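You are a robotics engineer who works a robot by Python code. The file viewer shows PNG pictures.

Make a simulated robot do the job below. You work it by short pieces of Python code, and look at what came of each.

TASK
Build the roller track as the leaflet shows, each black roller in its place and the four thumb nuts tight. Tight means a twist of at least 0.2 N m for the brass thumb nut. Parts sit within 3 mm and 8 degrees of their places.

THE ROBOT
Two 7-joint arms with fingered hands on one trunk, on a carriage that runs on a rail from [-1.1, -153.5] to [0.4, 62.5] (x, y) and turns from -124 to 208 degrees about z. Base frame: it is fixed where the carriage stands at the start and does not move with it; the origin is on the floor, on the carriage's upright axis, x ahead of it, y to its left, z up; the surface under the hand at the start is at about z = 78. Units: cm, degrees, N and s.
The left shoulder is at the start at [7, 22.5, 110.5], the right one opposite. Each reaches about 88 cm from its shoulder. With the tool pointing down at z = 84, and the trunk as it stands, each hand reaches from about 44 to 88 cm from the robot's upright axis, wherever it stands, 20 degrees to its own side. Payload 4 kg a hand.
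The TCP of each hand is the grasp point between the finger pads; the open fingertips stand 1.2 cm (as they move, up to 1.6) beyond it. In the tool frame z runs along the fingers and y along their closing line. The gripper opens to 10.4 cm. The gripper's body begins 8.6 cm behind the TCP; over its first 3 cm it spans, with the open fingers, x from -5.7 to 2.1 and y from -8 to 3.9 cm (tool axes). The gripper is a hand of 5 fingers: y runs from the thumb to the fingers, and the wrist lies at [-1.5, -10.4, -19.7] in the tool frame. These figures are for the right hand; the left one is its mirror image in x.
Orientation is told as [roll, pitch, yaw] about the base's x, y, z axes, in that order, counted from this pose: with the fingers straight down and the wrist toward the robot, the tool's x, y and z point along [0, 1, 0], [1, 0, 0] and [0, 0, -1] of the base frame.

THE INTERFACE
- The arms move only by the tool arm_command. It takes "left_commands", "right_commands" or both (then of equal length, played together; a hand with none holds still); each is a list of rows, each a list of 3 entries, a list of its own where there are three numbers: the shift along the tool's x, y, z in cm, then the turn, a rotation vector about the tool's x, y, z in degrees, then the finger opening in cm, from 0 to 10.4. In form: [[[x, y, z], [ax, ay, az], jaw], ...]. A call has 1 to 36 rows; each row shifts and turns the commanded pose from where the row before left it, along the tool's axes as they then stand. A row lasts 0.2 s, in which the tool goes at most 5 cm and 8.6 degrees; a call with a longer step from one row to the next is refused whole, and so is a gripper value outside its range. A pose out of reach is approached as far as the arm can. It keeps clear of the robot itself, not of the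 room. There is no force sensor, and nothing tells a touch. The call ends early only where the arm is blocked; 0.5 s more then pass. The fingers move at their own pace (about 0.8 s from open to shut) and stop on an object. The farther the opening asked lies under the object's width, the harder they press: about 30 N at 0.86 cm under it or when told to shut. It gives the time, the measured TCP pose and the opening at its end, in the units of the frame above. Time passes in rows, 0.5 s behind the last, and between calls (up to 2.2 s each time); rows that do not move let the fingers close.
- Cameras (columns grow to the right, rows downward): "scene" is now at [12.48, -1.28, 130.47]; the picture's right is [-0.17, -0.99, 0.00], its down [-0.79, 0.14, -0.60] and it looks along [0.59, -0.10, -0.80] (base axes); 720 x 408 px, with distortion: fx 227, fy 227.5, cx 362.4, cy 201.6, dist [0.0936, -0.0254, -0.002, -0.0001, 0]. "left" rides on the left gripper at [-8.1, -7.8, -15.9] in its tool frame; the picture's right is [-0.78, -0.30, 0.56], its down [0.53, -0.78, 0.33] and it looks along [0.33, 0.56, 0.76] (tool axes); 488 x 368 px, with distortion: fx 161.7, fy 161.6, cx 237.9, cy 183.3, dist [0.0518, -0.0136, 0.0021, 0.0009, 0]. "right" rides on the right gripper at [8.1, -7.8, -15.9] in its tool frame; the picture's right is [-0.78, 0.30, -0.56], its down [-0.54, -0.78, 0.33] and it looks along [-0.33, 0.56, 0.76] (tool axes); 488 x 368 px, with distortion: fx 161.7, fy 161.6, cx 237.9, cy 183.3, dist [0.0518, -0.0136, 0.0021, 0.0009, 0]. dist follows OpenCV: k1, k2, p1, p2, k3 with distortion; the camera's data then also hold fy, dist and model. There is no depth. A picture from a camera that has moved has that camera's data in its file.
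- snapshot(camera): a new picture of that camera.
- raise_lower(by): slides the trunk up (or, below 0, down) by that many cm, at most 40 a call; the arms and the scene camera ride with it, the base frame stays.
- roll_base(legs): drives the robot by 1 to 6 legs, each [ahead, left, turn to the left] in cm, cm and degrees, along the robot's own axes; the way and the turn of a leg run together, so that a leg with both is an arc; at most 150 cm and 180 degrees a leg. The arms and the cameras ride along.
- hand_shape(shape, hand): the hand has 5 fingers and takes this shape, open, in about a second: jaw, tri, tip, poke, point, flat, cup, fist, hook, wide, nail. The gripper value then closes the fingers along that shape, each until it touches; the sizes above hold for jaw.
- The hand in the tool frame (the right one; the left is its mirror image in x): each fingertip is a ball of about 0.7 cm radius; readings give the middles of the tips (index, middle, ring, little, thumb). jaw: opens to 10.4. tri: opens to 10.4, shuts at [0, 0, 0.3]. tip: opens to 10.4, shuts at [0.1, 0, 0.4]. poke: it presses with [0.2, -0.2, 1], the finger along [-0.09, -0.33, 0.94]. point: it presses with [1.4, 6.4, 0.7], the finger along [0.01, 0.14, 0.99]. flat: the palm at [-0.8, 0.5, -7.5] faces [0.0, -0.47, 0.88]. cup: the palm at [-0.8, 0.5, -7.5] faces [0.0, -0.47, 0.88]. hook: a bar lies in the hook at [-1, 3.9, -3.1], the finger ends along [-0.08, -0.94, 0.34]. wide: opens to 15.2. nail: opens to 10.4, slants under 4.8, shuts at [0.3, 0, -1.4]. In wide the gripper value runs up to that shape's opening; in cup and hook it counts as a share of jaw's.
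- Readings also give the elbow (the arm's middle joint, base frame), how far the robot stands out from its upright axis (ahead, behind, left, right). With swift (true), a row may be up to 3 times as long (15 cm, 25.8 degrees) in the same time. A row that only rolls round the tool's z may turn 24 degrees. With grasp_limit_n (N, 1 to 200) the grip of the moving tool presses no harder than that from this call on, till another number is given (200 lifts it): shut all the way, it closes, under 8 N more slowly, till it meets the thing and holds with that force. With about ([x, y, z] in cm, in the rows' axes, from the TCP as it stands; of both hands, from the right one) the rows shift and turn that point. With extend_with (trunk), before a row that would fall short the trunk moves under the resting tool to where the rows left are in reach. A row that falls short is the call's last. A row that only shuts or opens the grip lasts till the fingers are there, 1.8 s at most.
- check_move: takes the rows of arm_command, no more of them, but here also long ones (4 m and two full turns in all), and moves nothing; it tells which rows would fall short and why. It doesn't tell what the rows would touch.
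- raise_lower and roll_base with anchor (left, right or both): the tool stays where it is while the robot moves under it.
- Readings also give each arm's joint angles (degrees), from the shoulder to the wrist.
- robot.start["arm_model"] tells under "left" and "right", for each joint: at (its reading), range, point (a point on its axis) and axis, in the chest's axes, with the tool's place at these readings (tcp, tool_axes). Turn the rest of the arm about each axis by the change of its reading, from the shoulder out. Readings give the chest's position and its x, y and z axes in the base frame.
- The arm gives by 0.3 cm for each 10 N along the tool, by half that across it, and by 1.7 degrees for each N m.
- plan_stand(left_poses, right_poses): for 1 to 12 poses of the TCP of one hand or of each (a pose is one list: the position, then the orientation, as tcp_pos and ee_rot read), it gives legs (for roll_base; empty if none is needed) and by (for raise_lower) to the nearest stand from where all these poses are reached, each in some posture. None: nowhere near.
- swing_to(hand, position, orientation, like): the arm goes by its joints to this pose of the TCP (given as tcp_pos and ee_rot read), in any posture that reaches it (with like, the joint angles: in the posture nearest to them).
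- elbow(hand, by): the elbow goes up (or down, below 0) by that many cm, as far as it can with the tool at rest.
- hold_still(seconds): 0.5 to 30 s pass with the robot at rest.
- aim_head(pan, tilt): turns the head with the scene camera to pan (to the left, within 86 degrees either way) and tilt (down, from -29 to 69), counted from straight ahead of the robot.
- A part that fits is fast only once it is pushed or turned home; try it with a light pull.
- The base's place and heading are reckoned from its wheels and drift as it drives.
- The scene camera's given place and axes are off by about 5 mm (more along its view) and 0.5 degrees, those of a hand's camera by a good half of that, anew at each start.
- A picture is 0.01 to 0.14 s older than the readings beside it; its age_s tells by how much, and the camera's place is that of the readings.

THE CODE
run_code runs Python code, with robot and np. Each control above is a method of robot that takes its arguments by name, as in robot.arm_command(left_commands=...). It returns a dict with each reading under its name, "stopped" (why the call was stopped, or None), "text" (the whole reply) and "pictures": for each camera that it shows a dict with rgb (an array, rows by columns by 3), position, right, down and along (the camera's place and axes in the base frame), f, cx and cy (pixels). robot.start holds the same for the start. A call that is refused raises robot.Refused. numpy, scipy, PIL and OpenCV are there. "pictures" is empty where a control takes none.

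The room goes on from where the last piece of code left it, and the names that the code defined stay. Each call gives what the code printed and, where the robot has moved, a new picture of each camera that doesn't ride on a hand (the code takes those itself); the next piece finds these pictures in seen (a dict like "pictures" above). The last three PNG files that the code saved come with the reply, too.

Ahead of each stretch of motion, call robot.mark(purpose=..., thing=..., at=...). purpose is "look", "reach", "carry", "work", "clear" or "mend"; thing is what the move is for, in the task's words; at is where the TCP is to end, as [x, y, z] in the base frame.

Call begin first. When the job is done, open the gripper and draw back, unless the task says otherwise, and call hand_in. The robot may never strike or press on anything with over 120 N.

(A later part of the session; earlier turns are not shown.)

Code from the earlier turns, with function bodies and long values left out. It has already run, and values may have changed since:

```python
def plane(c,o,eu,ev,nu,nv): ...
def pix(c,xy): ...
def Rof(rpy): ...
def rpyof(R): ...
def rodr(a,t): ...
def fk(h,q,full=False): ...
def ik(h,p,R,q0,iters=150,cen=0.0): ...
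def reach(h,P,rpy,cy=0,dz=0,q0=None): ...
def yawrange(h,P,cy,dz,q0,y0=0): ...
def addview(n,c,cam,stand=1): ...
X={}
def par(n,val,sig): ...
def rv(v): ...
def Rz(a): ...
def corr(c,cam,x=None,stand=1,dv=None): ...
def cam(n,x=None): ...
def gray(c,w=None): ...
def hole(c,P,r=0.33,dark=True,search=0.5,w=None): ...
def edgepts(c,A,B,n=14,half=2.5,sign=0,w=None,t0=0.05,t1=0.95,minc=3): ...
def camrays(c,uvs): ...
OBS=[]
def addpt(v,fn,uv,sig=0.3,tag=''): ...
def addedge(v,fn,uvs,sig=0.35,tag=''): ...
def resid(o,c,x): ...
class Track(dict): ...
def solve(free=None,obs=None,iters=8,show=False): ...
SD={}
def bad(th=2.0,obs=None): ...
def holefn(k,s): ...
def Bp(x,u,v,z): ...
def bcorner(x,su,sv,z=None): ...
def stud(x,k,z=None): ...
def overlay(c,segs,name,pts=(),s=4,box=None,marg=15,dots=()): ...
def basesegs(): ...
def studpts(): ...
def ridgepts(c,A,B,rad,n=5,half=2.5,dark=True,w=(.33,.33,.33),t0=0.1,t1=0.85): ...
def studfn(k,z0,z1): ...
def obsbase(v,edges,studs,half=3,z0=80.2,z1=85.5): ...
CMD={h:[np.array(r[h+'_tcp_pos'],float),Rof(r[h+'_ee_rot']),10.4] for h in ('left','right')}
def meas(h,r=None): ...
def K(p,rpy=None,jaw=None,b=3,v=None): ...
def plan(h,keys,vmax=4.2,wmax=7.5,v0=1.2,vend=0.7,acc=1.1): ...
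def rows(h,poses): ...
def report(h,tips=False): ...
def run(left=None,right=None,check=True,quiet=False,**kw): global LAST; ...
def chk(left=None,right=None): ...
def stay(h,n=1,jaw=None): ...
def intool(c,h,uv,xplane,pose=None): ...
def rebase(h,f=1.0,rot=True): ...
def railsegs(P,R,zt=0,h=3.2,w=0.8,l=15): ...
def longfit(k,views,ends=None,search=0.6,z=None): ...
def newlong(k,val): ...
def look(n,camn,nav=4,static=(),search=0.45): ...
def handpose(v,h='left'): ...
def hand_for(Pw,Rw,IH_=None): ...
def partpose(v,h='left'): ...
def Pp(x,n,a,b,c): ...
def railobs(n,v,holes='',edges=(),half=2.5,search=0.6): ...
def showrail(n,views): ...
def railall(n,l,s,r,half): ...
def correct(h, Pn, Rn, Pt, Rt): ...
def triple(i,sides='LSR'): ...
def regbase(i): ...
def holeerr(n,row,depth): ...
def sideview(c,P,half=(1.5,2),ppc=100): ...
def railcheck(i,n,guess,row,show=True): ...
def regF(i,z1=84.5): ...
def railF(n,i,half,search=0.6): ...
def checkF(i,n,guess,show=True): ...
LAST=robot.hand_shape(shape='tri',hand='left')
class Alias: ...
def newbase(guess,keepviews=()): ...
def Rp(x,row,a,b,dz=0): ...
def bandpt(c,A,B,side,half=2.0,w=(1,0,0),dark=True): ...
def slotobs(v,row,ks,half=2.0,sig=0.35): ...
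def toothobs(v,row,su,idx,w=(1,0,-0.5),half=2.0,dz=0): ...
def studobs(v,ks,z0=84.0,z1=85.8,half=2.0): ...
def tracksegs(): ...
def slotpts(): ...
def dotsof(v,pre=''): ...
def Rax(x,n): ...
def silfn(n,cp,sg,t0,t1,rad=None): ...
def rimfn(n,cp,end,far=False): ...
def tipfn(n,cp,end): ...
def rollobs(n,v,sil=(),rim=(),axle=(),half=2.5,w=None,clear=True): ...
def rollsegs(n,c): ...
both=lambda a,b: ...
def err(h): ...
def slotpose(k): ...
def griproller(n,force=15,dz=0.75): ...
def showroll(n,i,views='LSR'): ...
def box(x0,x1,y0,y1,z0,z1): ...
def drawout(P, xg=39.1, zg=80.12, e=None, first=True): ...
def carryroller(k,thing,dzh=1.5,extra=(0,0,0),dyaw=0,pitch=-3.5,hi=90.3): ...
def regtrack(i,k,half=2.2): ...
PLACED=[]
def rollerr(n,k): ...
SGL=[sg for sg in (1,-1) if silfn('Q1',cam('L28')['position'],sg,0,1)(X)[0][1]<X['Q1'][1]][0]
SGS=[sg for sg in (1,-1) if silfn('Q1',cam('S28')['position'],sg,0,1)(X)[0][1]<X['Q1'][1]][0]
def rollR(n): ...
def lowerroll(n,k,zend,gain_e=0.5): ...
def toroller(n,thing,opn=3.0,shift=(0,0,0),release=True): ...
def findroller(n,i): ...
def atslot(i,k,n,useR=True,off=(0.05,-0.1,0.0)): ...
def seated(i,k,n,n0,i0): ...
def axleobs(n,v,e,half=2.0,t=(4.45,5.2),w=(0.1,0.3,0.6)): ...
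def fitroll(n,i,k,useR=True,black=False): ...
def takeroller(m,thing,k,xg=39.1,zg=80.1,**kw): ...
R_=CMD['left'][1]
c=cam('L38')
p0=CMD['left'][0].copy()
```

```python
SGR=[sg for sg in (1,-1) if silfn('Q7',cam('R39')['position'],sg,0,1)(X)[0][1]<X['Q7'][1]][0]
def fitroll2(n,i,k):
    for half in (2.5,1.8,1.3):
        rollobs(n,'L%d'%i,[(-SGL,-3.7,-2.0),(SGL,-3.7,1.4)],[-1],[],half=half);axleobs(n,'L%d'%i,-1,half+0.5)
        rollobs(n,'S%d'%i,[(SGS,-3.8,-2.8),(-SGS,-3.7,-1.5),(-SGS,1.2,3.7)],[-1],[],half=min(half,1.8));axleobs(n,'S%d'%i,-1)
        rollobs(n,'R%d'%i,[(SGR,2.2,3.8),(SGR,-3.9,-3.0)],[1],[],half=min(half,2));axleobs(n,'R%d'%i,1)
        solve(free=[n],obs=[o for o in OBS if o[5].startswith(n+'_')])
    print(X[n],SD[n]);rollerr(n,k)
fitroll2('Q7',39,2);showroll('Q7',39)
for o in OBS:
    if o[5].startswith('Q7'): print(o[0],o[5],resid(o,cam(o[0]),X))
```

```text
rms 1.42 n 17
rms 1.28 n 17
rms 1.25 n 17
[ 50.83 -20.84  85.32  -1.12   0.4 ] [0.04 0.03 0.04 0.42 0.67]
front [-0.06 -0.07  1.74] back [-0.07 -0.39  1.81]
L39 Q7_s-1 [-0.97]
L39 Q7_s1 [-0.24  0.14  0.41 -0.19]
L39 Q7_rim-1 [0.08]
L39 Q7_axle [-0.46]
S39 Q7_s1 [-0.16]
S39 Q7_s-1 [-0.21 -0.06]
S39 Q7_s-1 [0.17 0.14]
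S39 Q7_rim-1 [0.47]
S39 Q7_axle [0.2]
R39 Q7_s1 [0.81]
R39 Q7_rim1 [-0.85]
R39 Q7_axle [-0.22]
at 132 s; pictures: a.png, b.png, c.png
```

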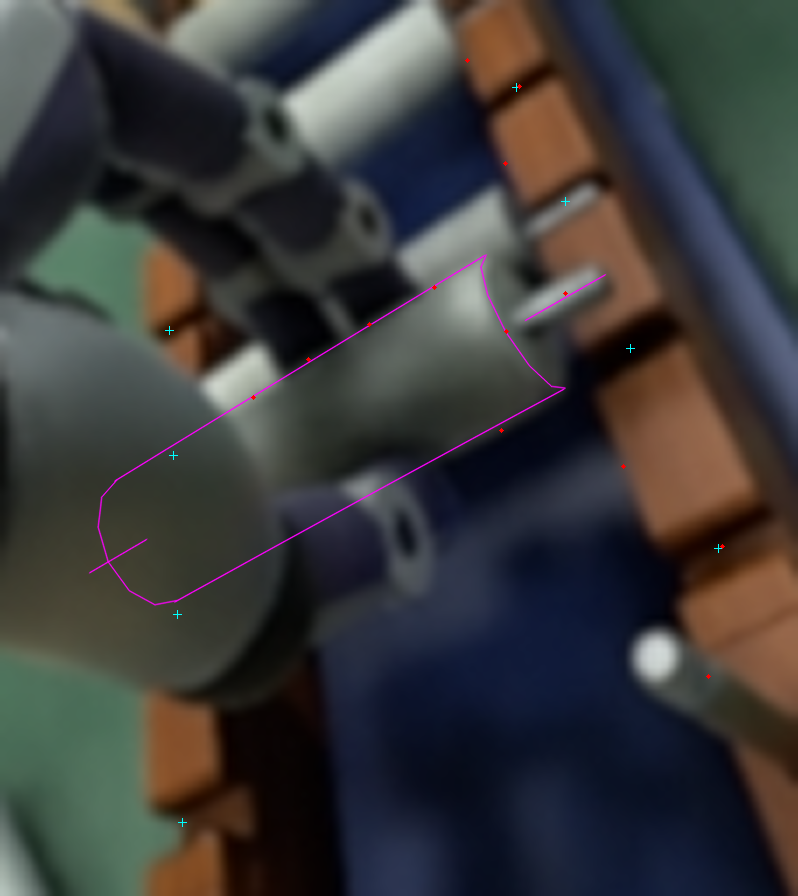

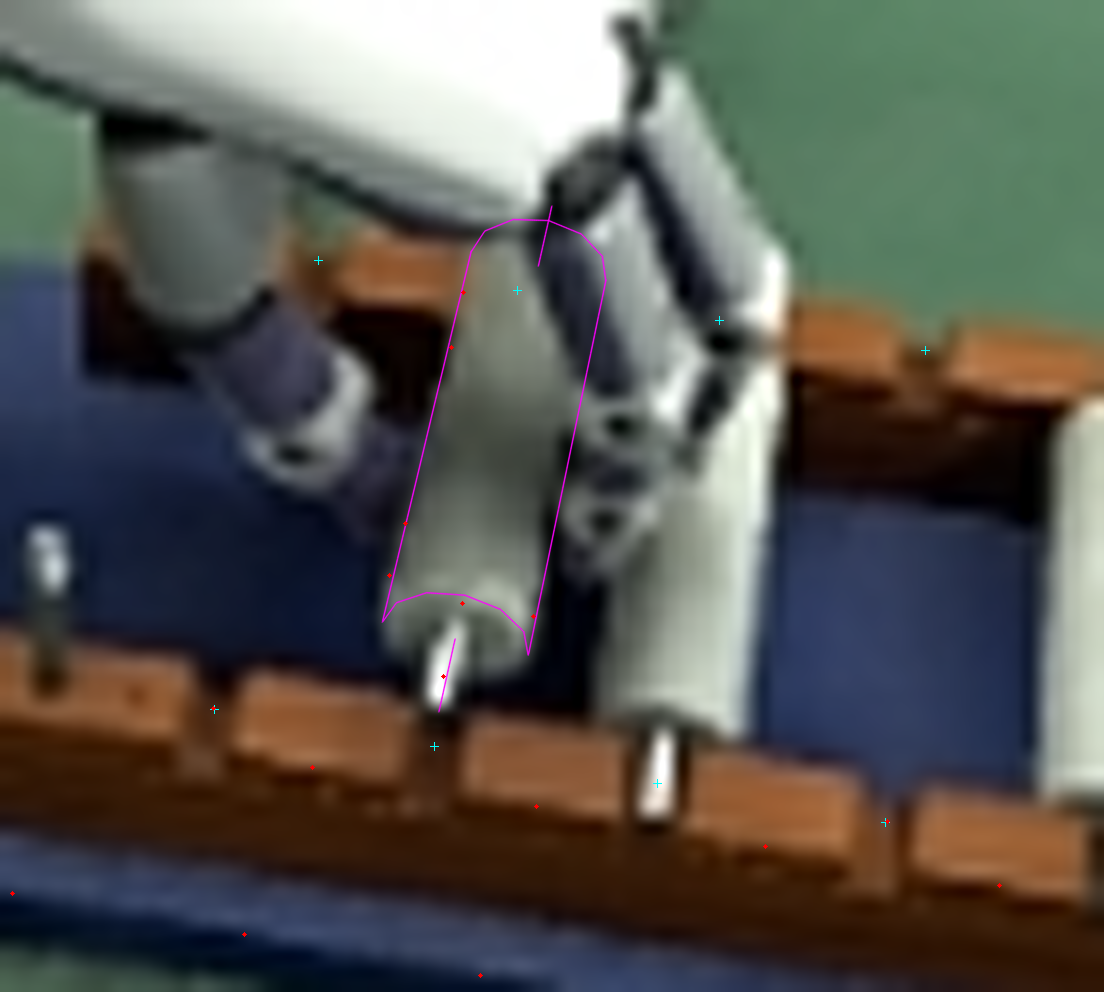

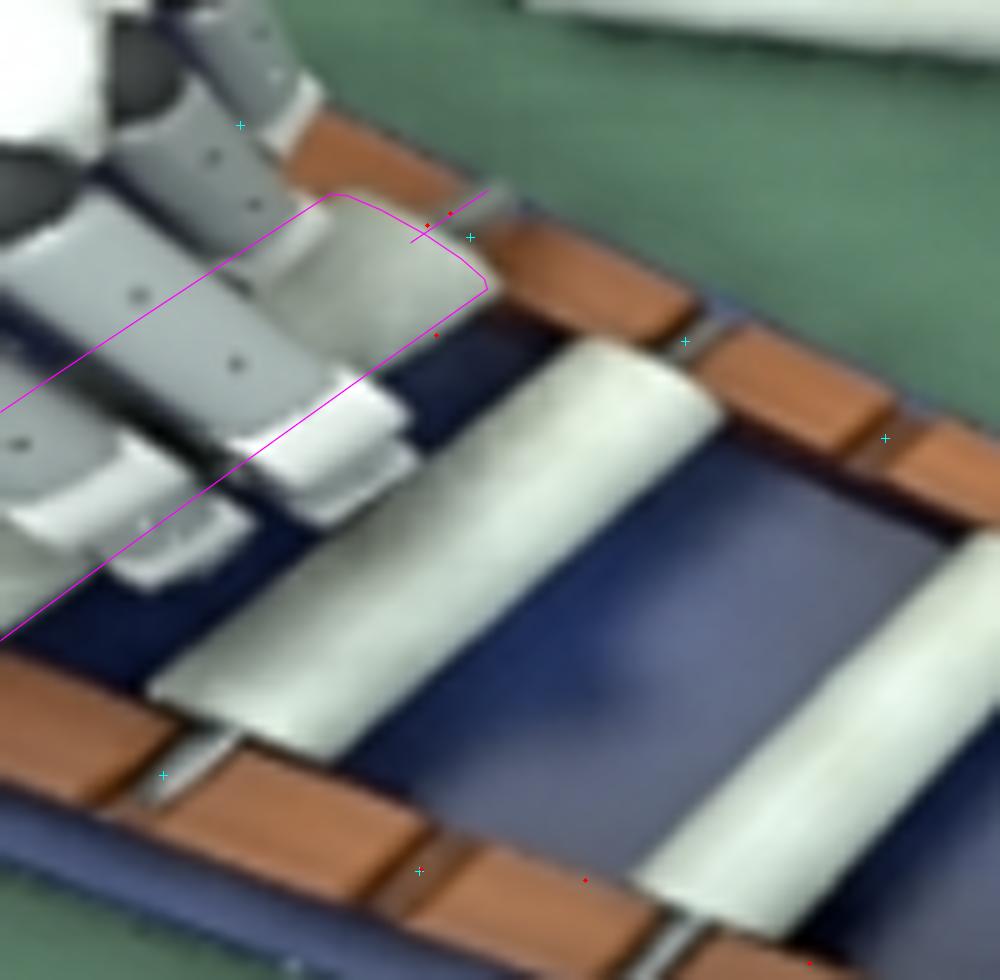

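```python
def lowerroll(n,k,zend,gain_e=0.5,dx=-0.03):
    Pt=slotpose(k)+[dx,0,0];Pt[2]=max(X['z_rt'][0]+1.2,zend+0.1)
    q=X[n];Rn=Rz(q[3])@rv([0,-q[4]*gain_e,0])
    pc,Rc=correct('left',q[:3],Rn,Pt,Rz(X['base'][2]))
    run(plan('left',[K(pc,Rc,b=0.1),K(pc+[0,0,zend-Pt[2]])],vmax=0.45,wmax=1.5,v0=0.3,vend=0.3));report('left',True)
lowerroll('Q7',2,83.25)
def seated(i,k,n,n0,i0,fit=None):
    triple(i);p,R=handpose('L%d'%i);p_,R_=handpose('L%d'%i0)
    par(n,np.r_[p+R@R_.T@(X[n0][:3]-p_),X['base'][2],0],[.5,.5,.15,5,2]);regtrack(i,k);solve(free=['v_L%d'%i,'v_S%d'%i,'v_R%d'%i],obs=[o for o in OBS if o[0][1:]==str(i)]);(fit or fitroll2)(n,i,k);showroll(n,i)
    OBS[:]=[o for o in OBS if o[0][1:] not in (str(i),) and o[5][0]!='Q']
seated(40,2,'Q8','Q7',39)
```

```text
left t 133.5 pos [ 50.   -20.51  83.27] rpy [  0.2 -16.1 -88.5] w 1.75 | err [0.08 0.   0.11] [-0.09 -0.39 -0.04] | q [55, 40, -62, 99, 100, -57, -46] chest [-0.21, -24.19, 110.74] 
left t 133.5 pos [ 50.   -20.51  83.27] rpy [  0.2 -16.1 -88.5] w 1.75 | err [0.08 0.   0.11] [-0.09 -0.39 -0.04] | q [55, 40, -62, 99, 100, -57, -46] chest [-0.21, -24.19, 110.74] 
  tips [[-0.89, 1.56, 0.37], [0.78, 1.69, 0.38], [2.49, -0.53, -6.5], [3.66, -0.5, -7.1], [-0.1, -1.69, 0.35]]
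rms 0.45 n 49
rms 1.18 n 18
rms 1.16 n 18
rms 1.17 n 18
[ 50.93 -20.56  83.27   0.25  -0.01] [0.04 0.02 0.03 0.36 0.58]
front [ 0.04  0.09 -0.27] back [ 0.04  0.01 -0.27]
at 133 s; pictures: scene, a.png, b.png, c.png
```

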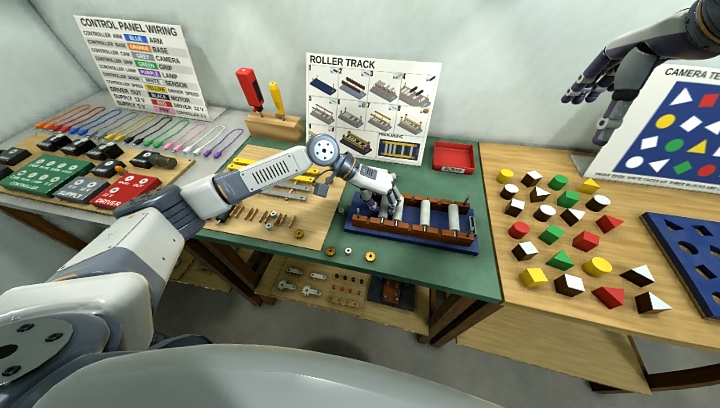

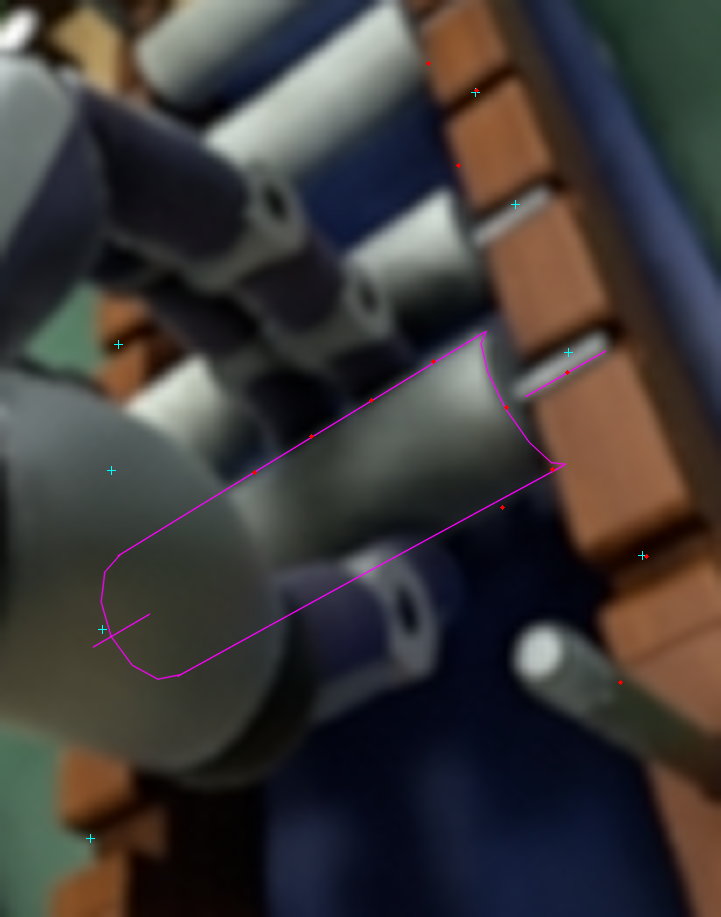

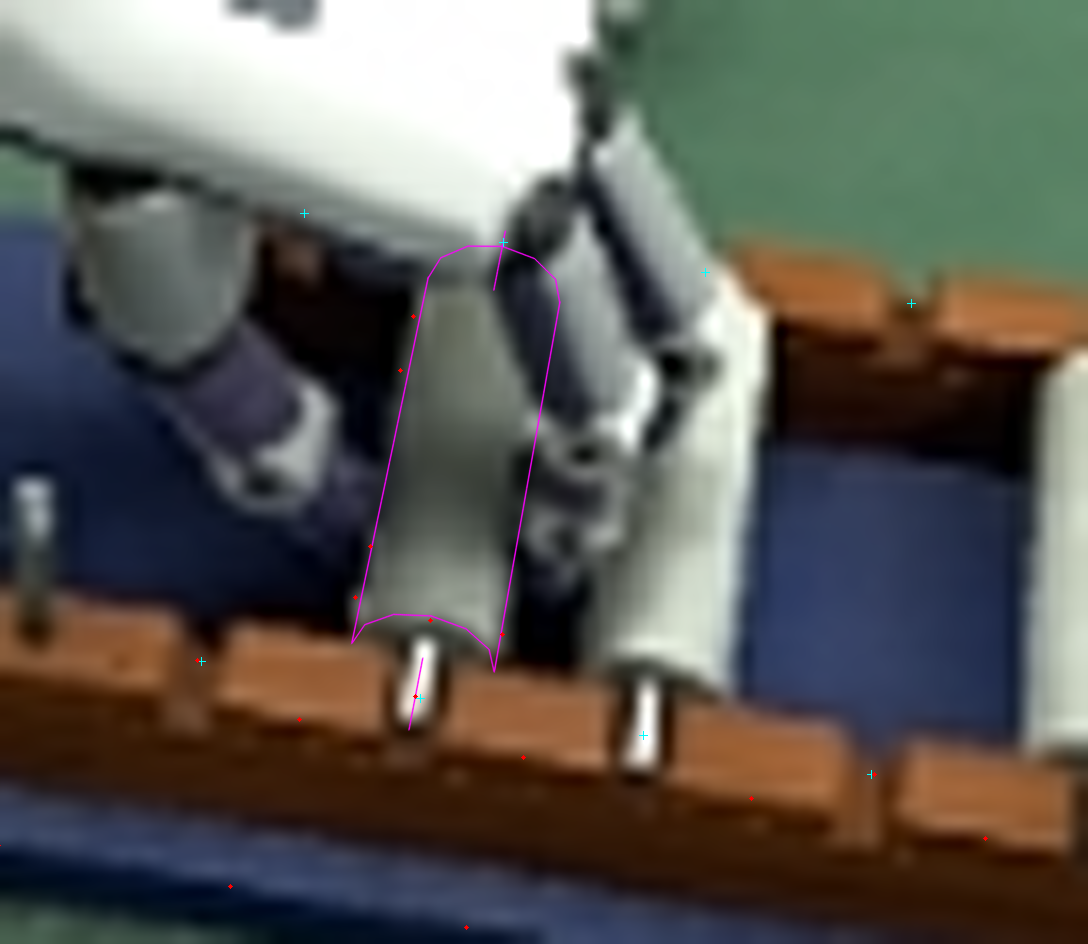

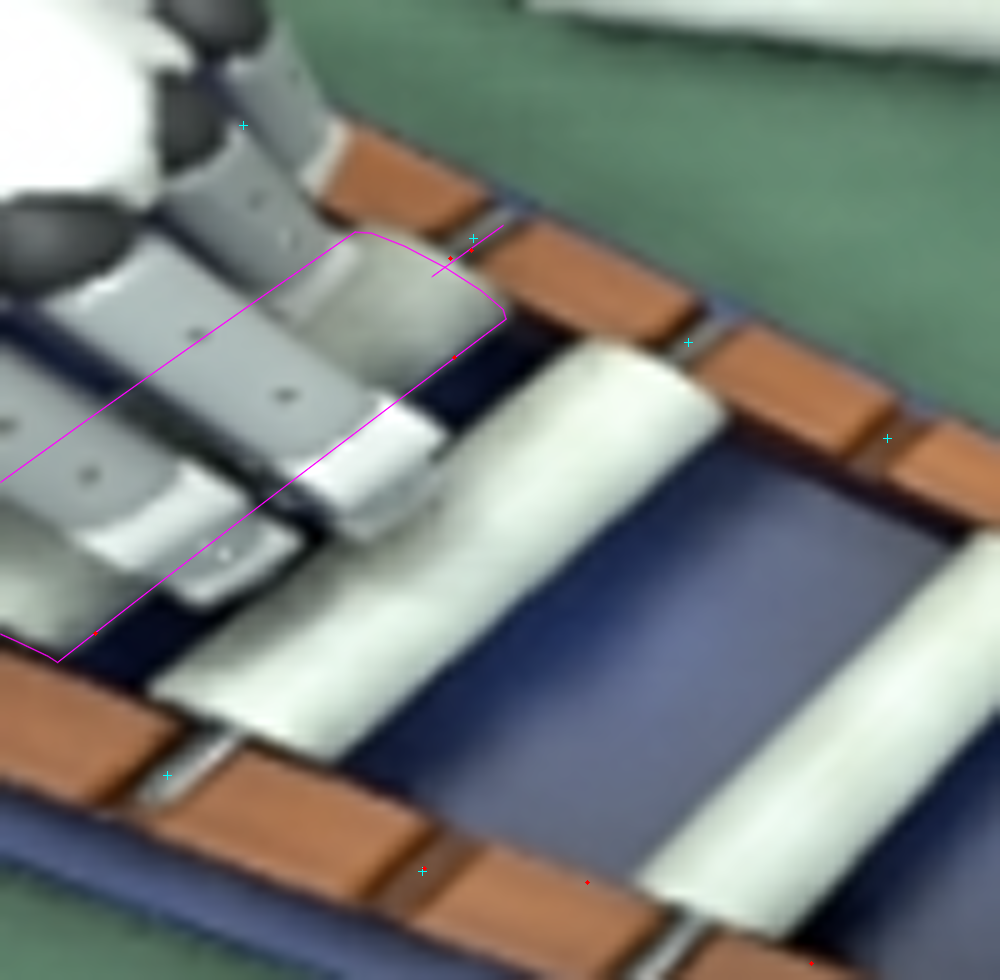

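```python
PLACED.append(2)
par('wE',[65.4,-17.9,79.45,-52,0],[1,1,0.4,5,0.05])
for half in (3,2,1.5):
    for v in ('S1','R1','L1','R0','L0','R22','S22'): rollobs('wE',v,both(-2.5,3.3),[-1,1],half=half,w=(1,0,0))
    solve(free=['wE'],obs=[o for o in OBS if o[5].startswith('wE')])
print(X['wE'],SD['wE'])
c=cam('R40');overlay(c,rollsegs('wE',c),'a.png',s=None);c=cam('L1');overlay(c,rollsegs('wE',c),'b.png',s=None)
OBS[:]=[o for o in OBS if not o[5].startswith('wE')]
P=X['wE'][:3];p0=CMD['left'][0].copy()
for yaw in (X['wE'][3]-90,X['wE'][3]+90):
    ps=plan('left',[K(p0+[0,0,8]),K([P[0],P[1],91],[0,-3.5,yaw]),K(P+[0,0,0.1])]);chk(ps)
    q=np.array(LAST['left_joint angles'])
    for p_,R_,j in ps: q,e,mg=ik('left',p_-np.array([0,-24.3,110.6]),R_,q,25,0.05)
    print(yaw,np.round(q),e,fk('left',q,True)[2][[3,5]]+[0,-24.3,110.6])
```

```text
rms 0.78 n 69
rms 0.74 n 70
rms 0.75 n 70
[ 65.27 -18.26  79.44 -53.92   0.  ] [0.02 0.02 0.04 0.5  0.05]
15 rows: left hand would fall short: row 10, 11, 12, 14 (row 10: the arm is stretched; short by 0.9 cm and 3.0 degrees; no clear posture reaches the last pose from here; it does with the tool turned by [-5.0, -30.0, 1.0] degrees about the base axes; with extend_with the robot looks for a place from which the rows are in reach)
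left fingertips at the last pose, as now bent (base frame): [[63.6, -18.6, 79.2], [64.6, -19.9, 79.3], [67.6, -19.8, 86.0], [68.4, -20.8, 86.6], [66.7, -17.3, 79.1]]
-143.92167229127415 [  79.   -2.  -72.   14.  101. -104. -126.] 3.263696201339569 [[ 40.35  -5.   104.48]
 [ 71.38 -11.71 100.03]]
24 rows: every row is in reach
left fingertips at the last pose, as now bent (base frame): [[67.3, -18.1, 79.3], [66.3, -16.7, 79.3], [63.2, -16.8, 86.0], [62.5, -15.9, 86.6], [64.2, -19.4, 79.2]]
36.078327708725865 [ 66.  12. -74.  77.  24. -98.  93.] 4.8942037293492295e-14 [[ 37.88   3.18  97.14]
 [ 55.   -23.89  98.6 ]]
at 133 s; pictures: scene, a.png, b.png
```

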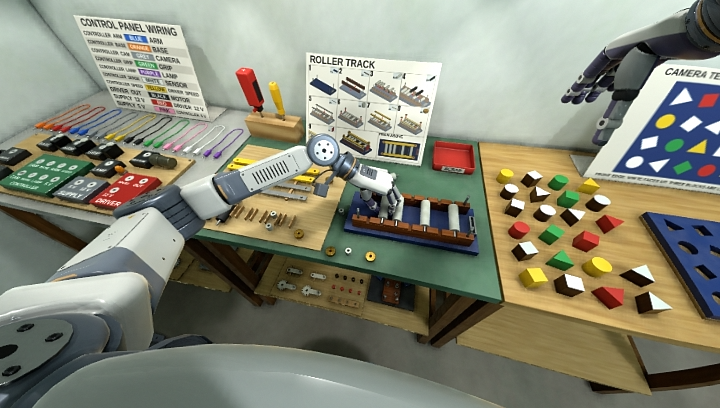

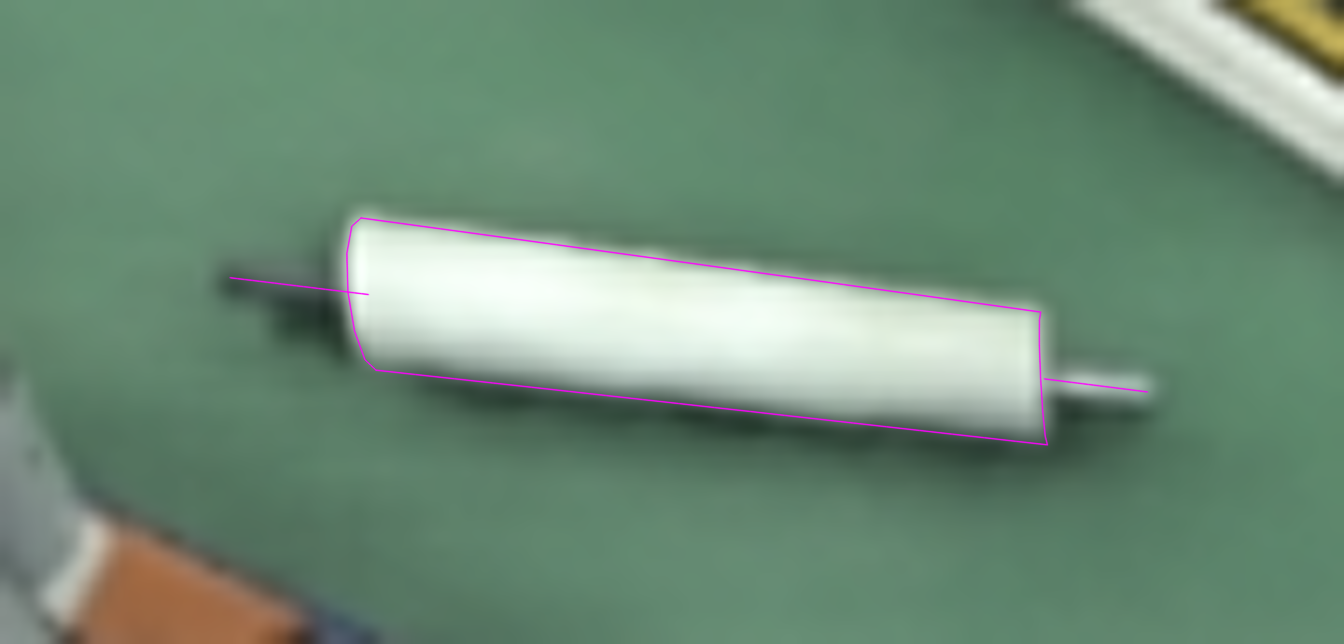

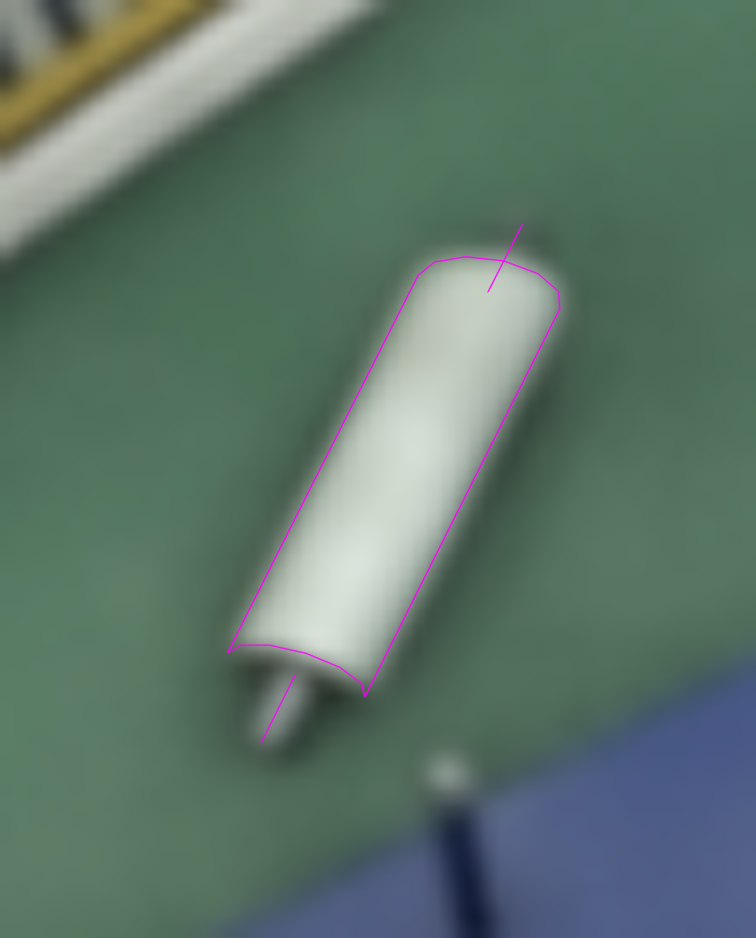

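```python
robot.mark(purpose='clear',thing='white roller',at=[50,-20.3,90])
p0=CMD['left'][0].copy();R_=CMD['left'][1]
run([(p0+[0,0.08,0.0],R_,2.7),(p0+[0,0.2,0.1],R_,2.7)],quiet=True);p0=CMD['left'][0].copy()
P=X['wE'][:3];yaw=X['wE'][3]+90
robot.mark(purpose='reach',thing='loose white roller',at=[round(float(a),1) for a in P])
T=P+[0,0,3.6]-np.array([0.15,0,-0.1])
ps=plan('left',[K(p0+[0,0.1,2.2],b=0.5,v=1.5),K([p0[0]+1,p0[1],90.5],[0,-10,-75],3.2,b=3),K([T[0]-1,T[1],91],[0,-3.5,yaw-6],3.6,b=4),K(T,[0,-3.5,yaw])],v0=0.7,wmax=8.2)
assert 'every row is in reach' in chk(ps)
run(ps)
look('L41','left');look('S41','scene');look('R41','right')
par('Q9',X['wE'],[1,1,0.03,3,0.05])
for half in (3,1.8):
    rollobs('Q9','L41',[(1,-3.8,1),(-1,-3.8,-1.5)],[-1],[],half=half,w=(1,0,0));axleobs('Q9','L41',-1,half)
c=cam('L41');overlay(c,rollsegs('Q9',c),'a.png',s=None,marg=25)
c=cam('S41');overlay(c,tracksegs()[-4:],'b.png',[],s=None,marg=25);
```

```text
21 rows: every row is in reach
left fingertips at the last pose, as now bent (base frame): [[67.5, -17.8, 82.8], [66.5, -16.4, 82.9], [63.0, -16.9, 89.6], [62.3, -15.8, 90.2], [63.5, -19.6, 82.7]]
left t 139.9 pos [ 65.14 -18.35  83.34] rpy [-0.1 -3.6 35.8] w 3.35 | err [ 0.02 -0.09  0.2 ] [-0.02 -0.14 -0.28] | q [69, 12, -74, 79, 27, -101, 92] chest [-0.1, -24.21, 110.56]
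at 140 s; pictures: scene, a.png, b.png
```

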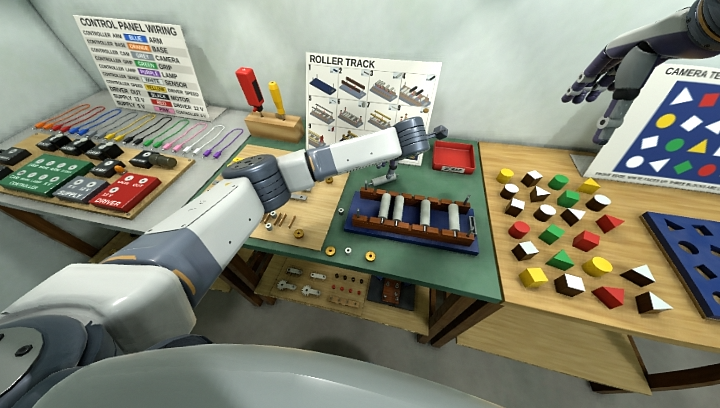

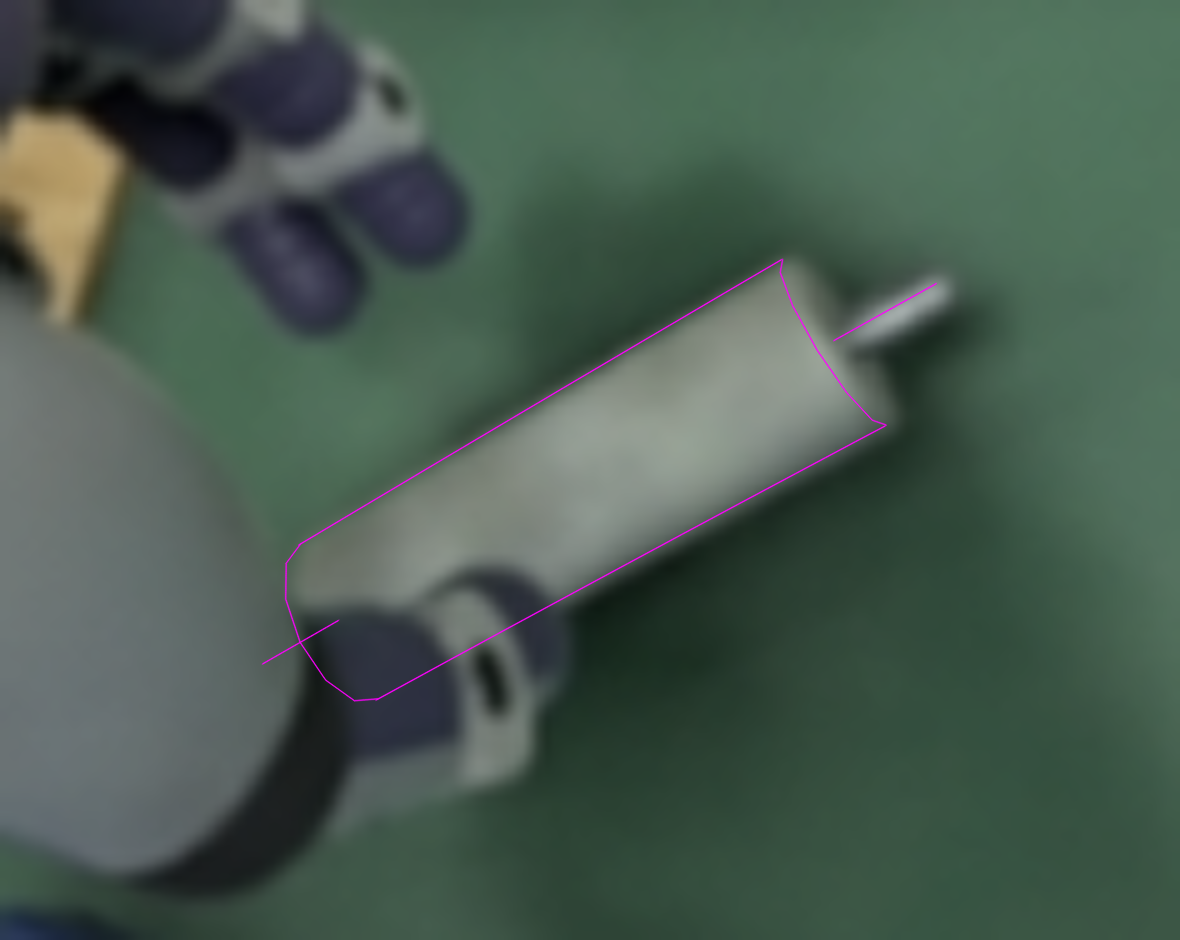

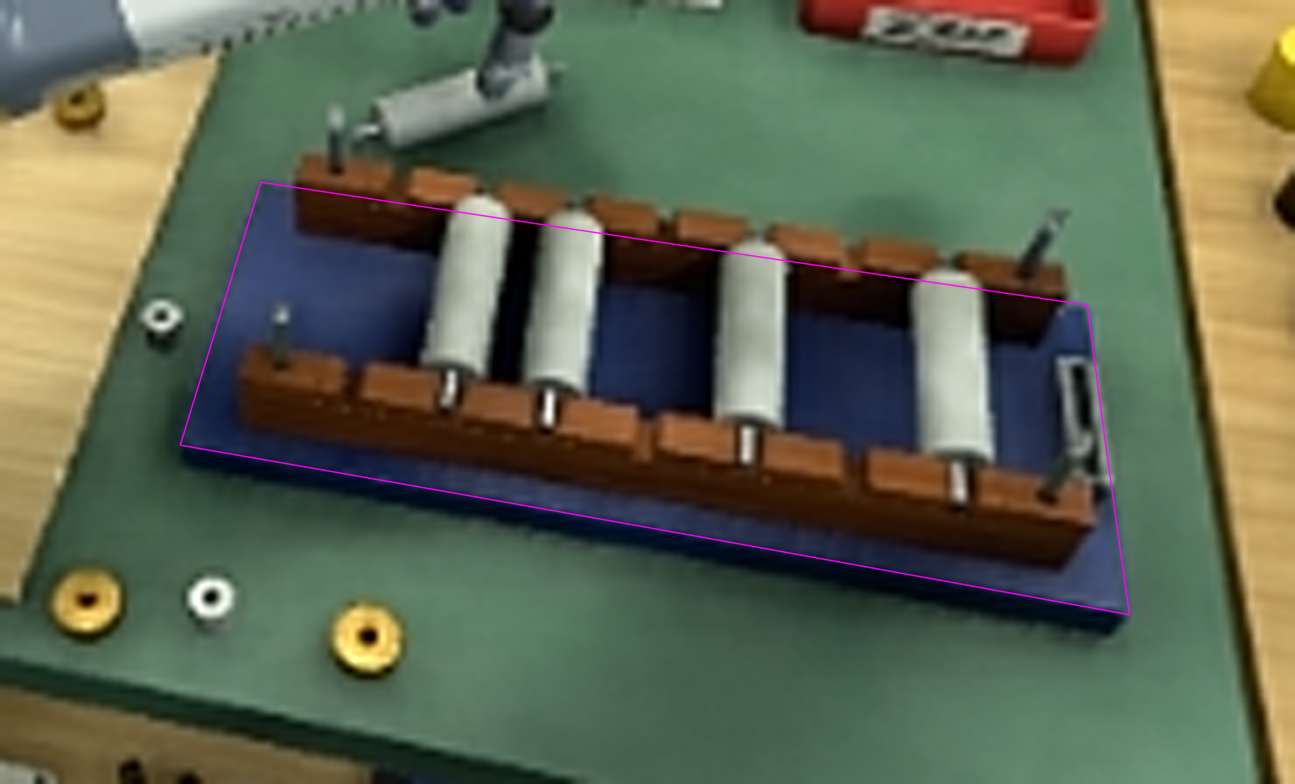

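```python
OBS[:]=[o for o in OBS if o[0][1:]!='41']
T=P+[-0.03,-0.08,0.03]-np.array([0.08,-0.06,0.08])
run(plan('left',[K(T+[0,0,1.8],b=0.5),K(T)],vmax=1.3));assert meas('left')[0][2]<79.75
run(stay('left',1,0.0),grasp_limit_n=12);report('left',True);assert LAST['left_grip_width']>1.7
k=1;T=slotpose(k)+[-0.08,-0.2,1.5]-np.array([0.15,-0.03,0.05]);p0=CMD['left'][0].copy()
robot.mark(purpose='carry',thing='white roller into slot 1',at=[round(float(a),1) for a in slotpose(k)])
ps=plan('left',[K([p0[0],p0[1],90.5],b=4,v=2.6),K([T[0],T[1],91.5],[0,-16,-90+X['base'][2]-0.3],b=3),K(T)],vmax=4,wmax=8.2,acc=0.9,v0=0.6)
assert 'every row is in reach' in chk(ps)
run(ps);report('left',True)
def atslot2(i,k,n,off=(0.05,0,0.0),fit=None):
    triple(i);p,R=handpose('L%d'%i);regtrack(i,k);solve(free=['v_L%d'%i,'v_S%d'%i,'v_R%d'%i],obs=[o for o in OBS if o[0][1:]==str(i)])
    par(n,np.r_[p+np.array(off),X['base'][2],0],[.5,.5,.15,5,2]);(fit or fitroll2)(n,i,k);showroll(n,i)
atslot2(42,1,'Q10')
```

```text
left t 140.9 pos [ 65.29 -18.31  79.46] rpy [ 0.  -3.6 35.8] w 3.35 | err [ 0.13 -0.03  0.07] [ 0.06 -0.08 -0.28] | q [66, 11, -75, 76, 24, -97, 93] chest [-0.09, -24.22, 110.56] 
left t 142.2 pos [ 65.3  -18.32  79.41] rpy [-0.1 -3.6 35.8] w 1.88 | err [ 0.14 -0.04  0.02] [-0.02 -0.14 -0.28] | q [66, 11, -75, 76, 24, -97, 93] chest [-0.09, -24.22, 110.56] 
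left t 142.2 pos [ 65.3  -18.32  79.41] rpy [-0.1 -3.6 35.8] w 1.88 | err [ 0.14 -0.04  0.02] [-0.02 -0.14 -0.28] | q [66, 11, -75, 76, 24, -97, 93] chest [-0.09, -24.22, 110.56] 
  tips [[-0.9, 1.57, 0.36], [0.8, 1.59, 0.39], [2.47, -0.74, -5.99], [3.59, -0.72, -6.62], [0.04, -1.64, 0.28]]
24 rows: every row is in reach
left fingertips at the last pose, as now bent (base frame): [[49.9, -18.9, 85.0], [51.6, -18.9, 85.0], [53.1, -14.9, 90.5], [54.3, -14.7, 91.1], [50.7, -15.7, 84.2]]
left t 147.5 pos [ 50.73 -17.08  84.94] rpy [  0.  -16.3 -89.7] w 1.88 | err [ 0.11  0.12 -0.05] [-0.3  -0.   -0.04] | q [58, 44, -62, 98, 107, -59, -51] chest [-0.1, -24.22, 110.52] 
left t 147.5 pos [ 50.73 -17.08  84.94] rpy [  0.  -16.3 -89.7] w 1.88 | err [ 0.11  0.12 -0.05] [-0.3  -0.   -0.04] | q [58, 44, -62, 98, 107, -59, -51] chest [-0.1, -24.22, 110.52] 
  tips [[-0.9, 1.57, 0.36], [0.94, 1.6, 0.44], [2.55, -0.58, -6.48], [3.75, -0.62, -7.01], [-0.03, -1.77, 0.27]]
rms 0.45 n 45
rms 2.02 n 16
rms 2.0 n 17
rms 0.77 n 16
[ 50.75 -17.1   84.91   0.32   1.38] [0.04 0.03 0.04 0.46 0.76]
front [-0.1  -0.03  1.25] back [-0.1  -0.1   1.49]
at 148 s; pictures: scene, a.png, b.png, c.png
```

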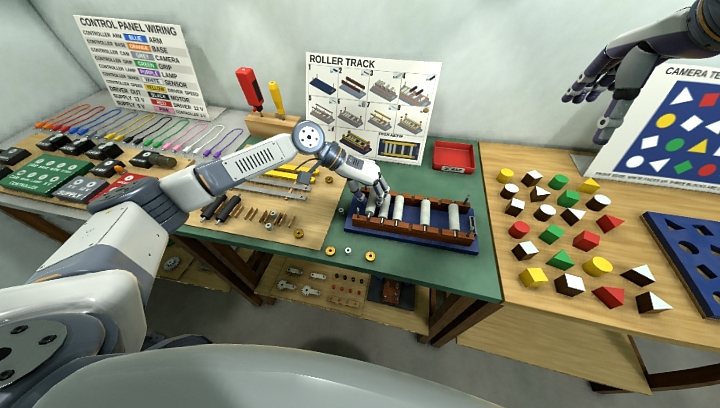

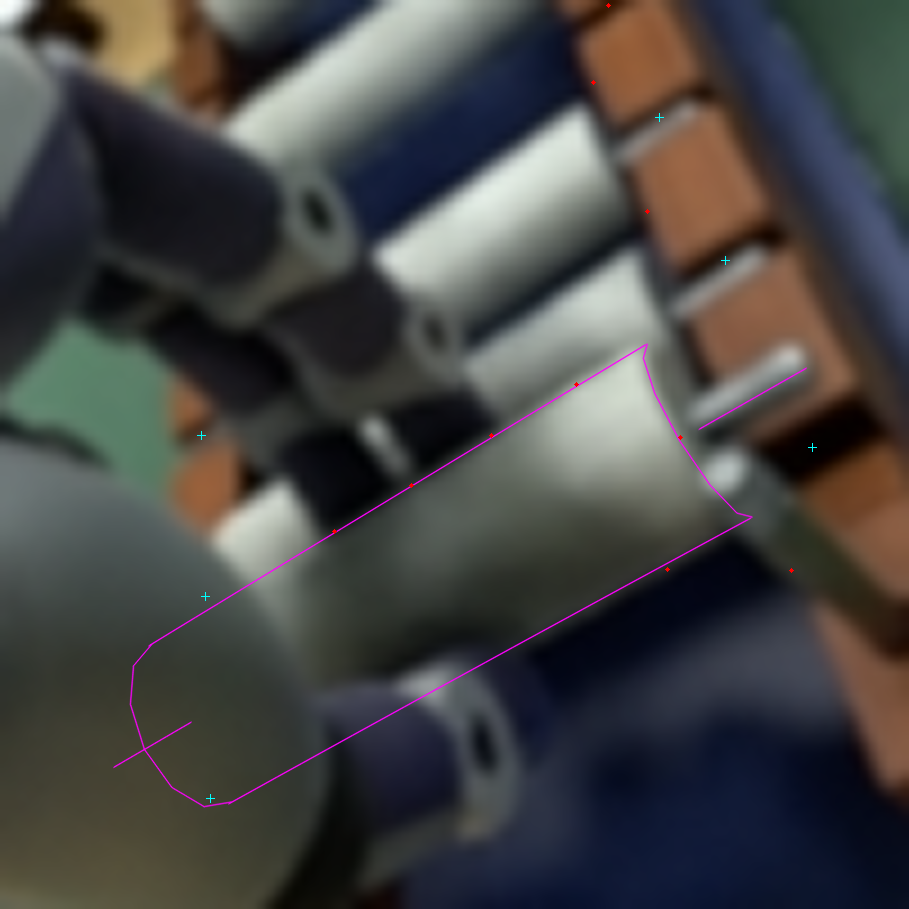

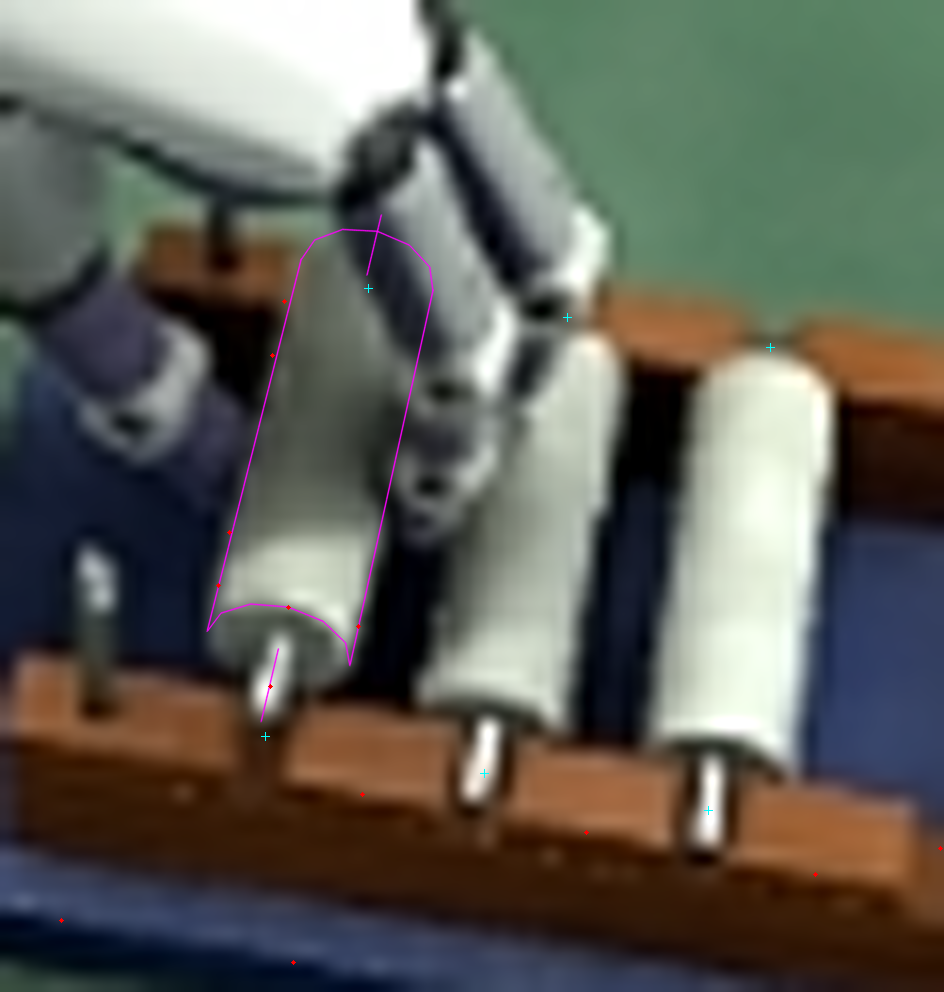

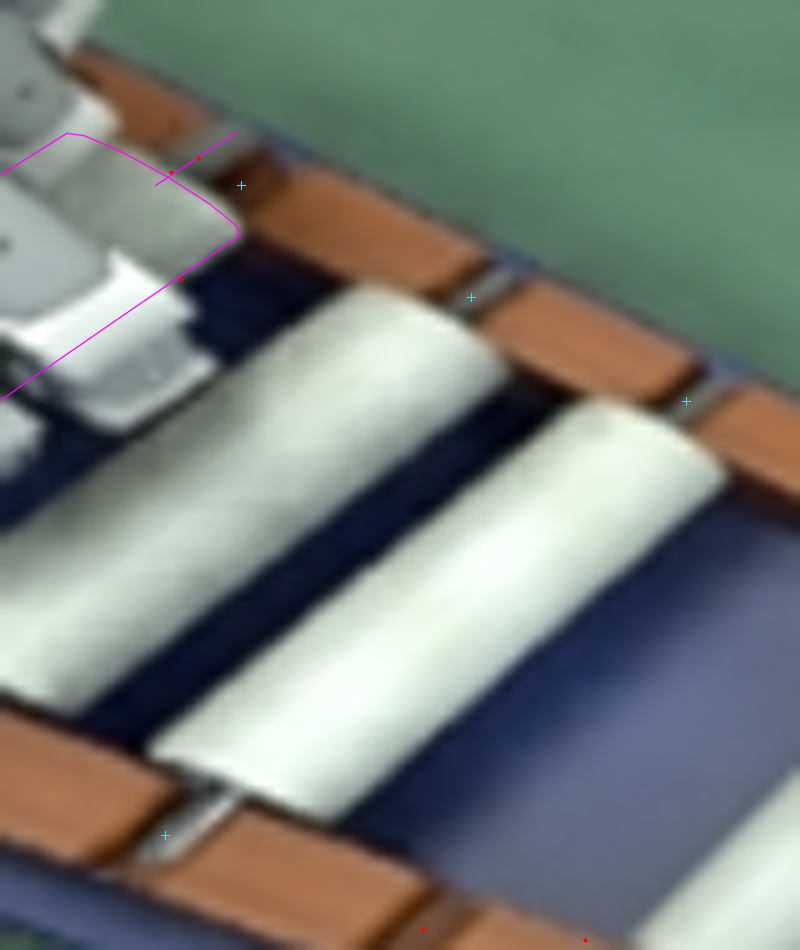

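```python
lowerroll('Q10',1,83.25)
seated(43,1,'Q11','Q10',42)
```

```text
left t 148.8 pos [ 50.76 -17.07  83.53] rpy [ -0.4 -16.4 -89.6] w 1.85 | err [0.07 0.06 0.2 ] [-0.4  -0.31 -0.37] | q [57, 43, -63, 97, 107, -58, -53] chest [-0.11, -24.19, 110.53] 
left t 148.8 pos [ 50.76 -17.07  83.53] rpy [ -0.4 -16.4 -89.6] w 1.85 | err [0.07 0.06 0.2 ] [-0.4  -0.31 -0.37] | q [57, 43, -63, 97, 107, -58, -53] chest [-0.11, -24.19, 110.53] 
  tips [[-0.95, 1.47, 0.44], [0.82, 1.49, 0.36], [2.55, -0.58, -6.48], [3.75, -0.62, -7.01], [-0.03, -1.77, 0.27]]
rms 0.46 n 45
rms 1.79 n 15
rms 1.67 n 15
rms 0.48 n 14
[ 50.86 -17.09  83.41   0.39   0.09] [0.05 0.03 0.04 0.48 0.79]
front [ 0.01 -0.03 -0.14] back [ 0.01 -0.08 -0.13]
at 149 s; pictures: scene, a.png, b.png, c.png
```

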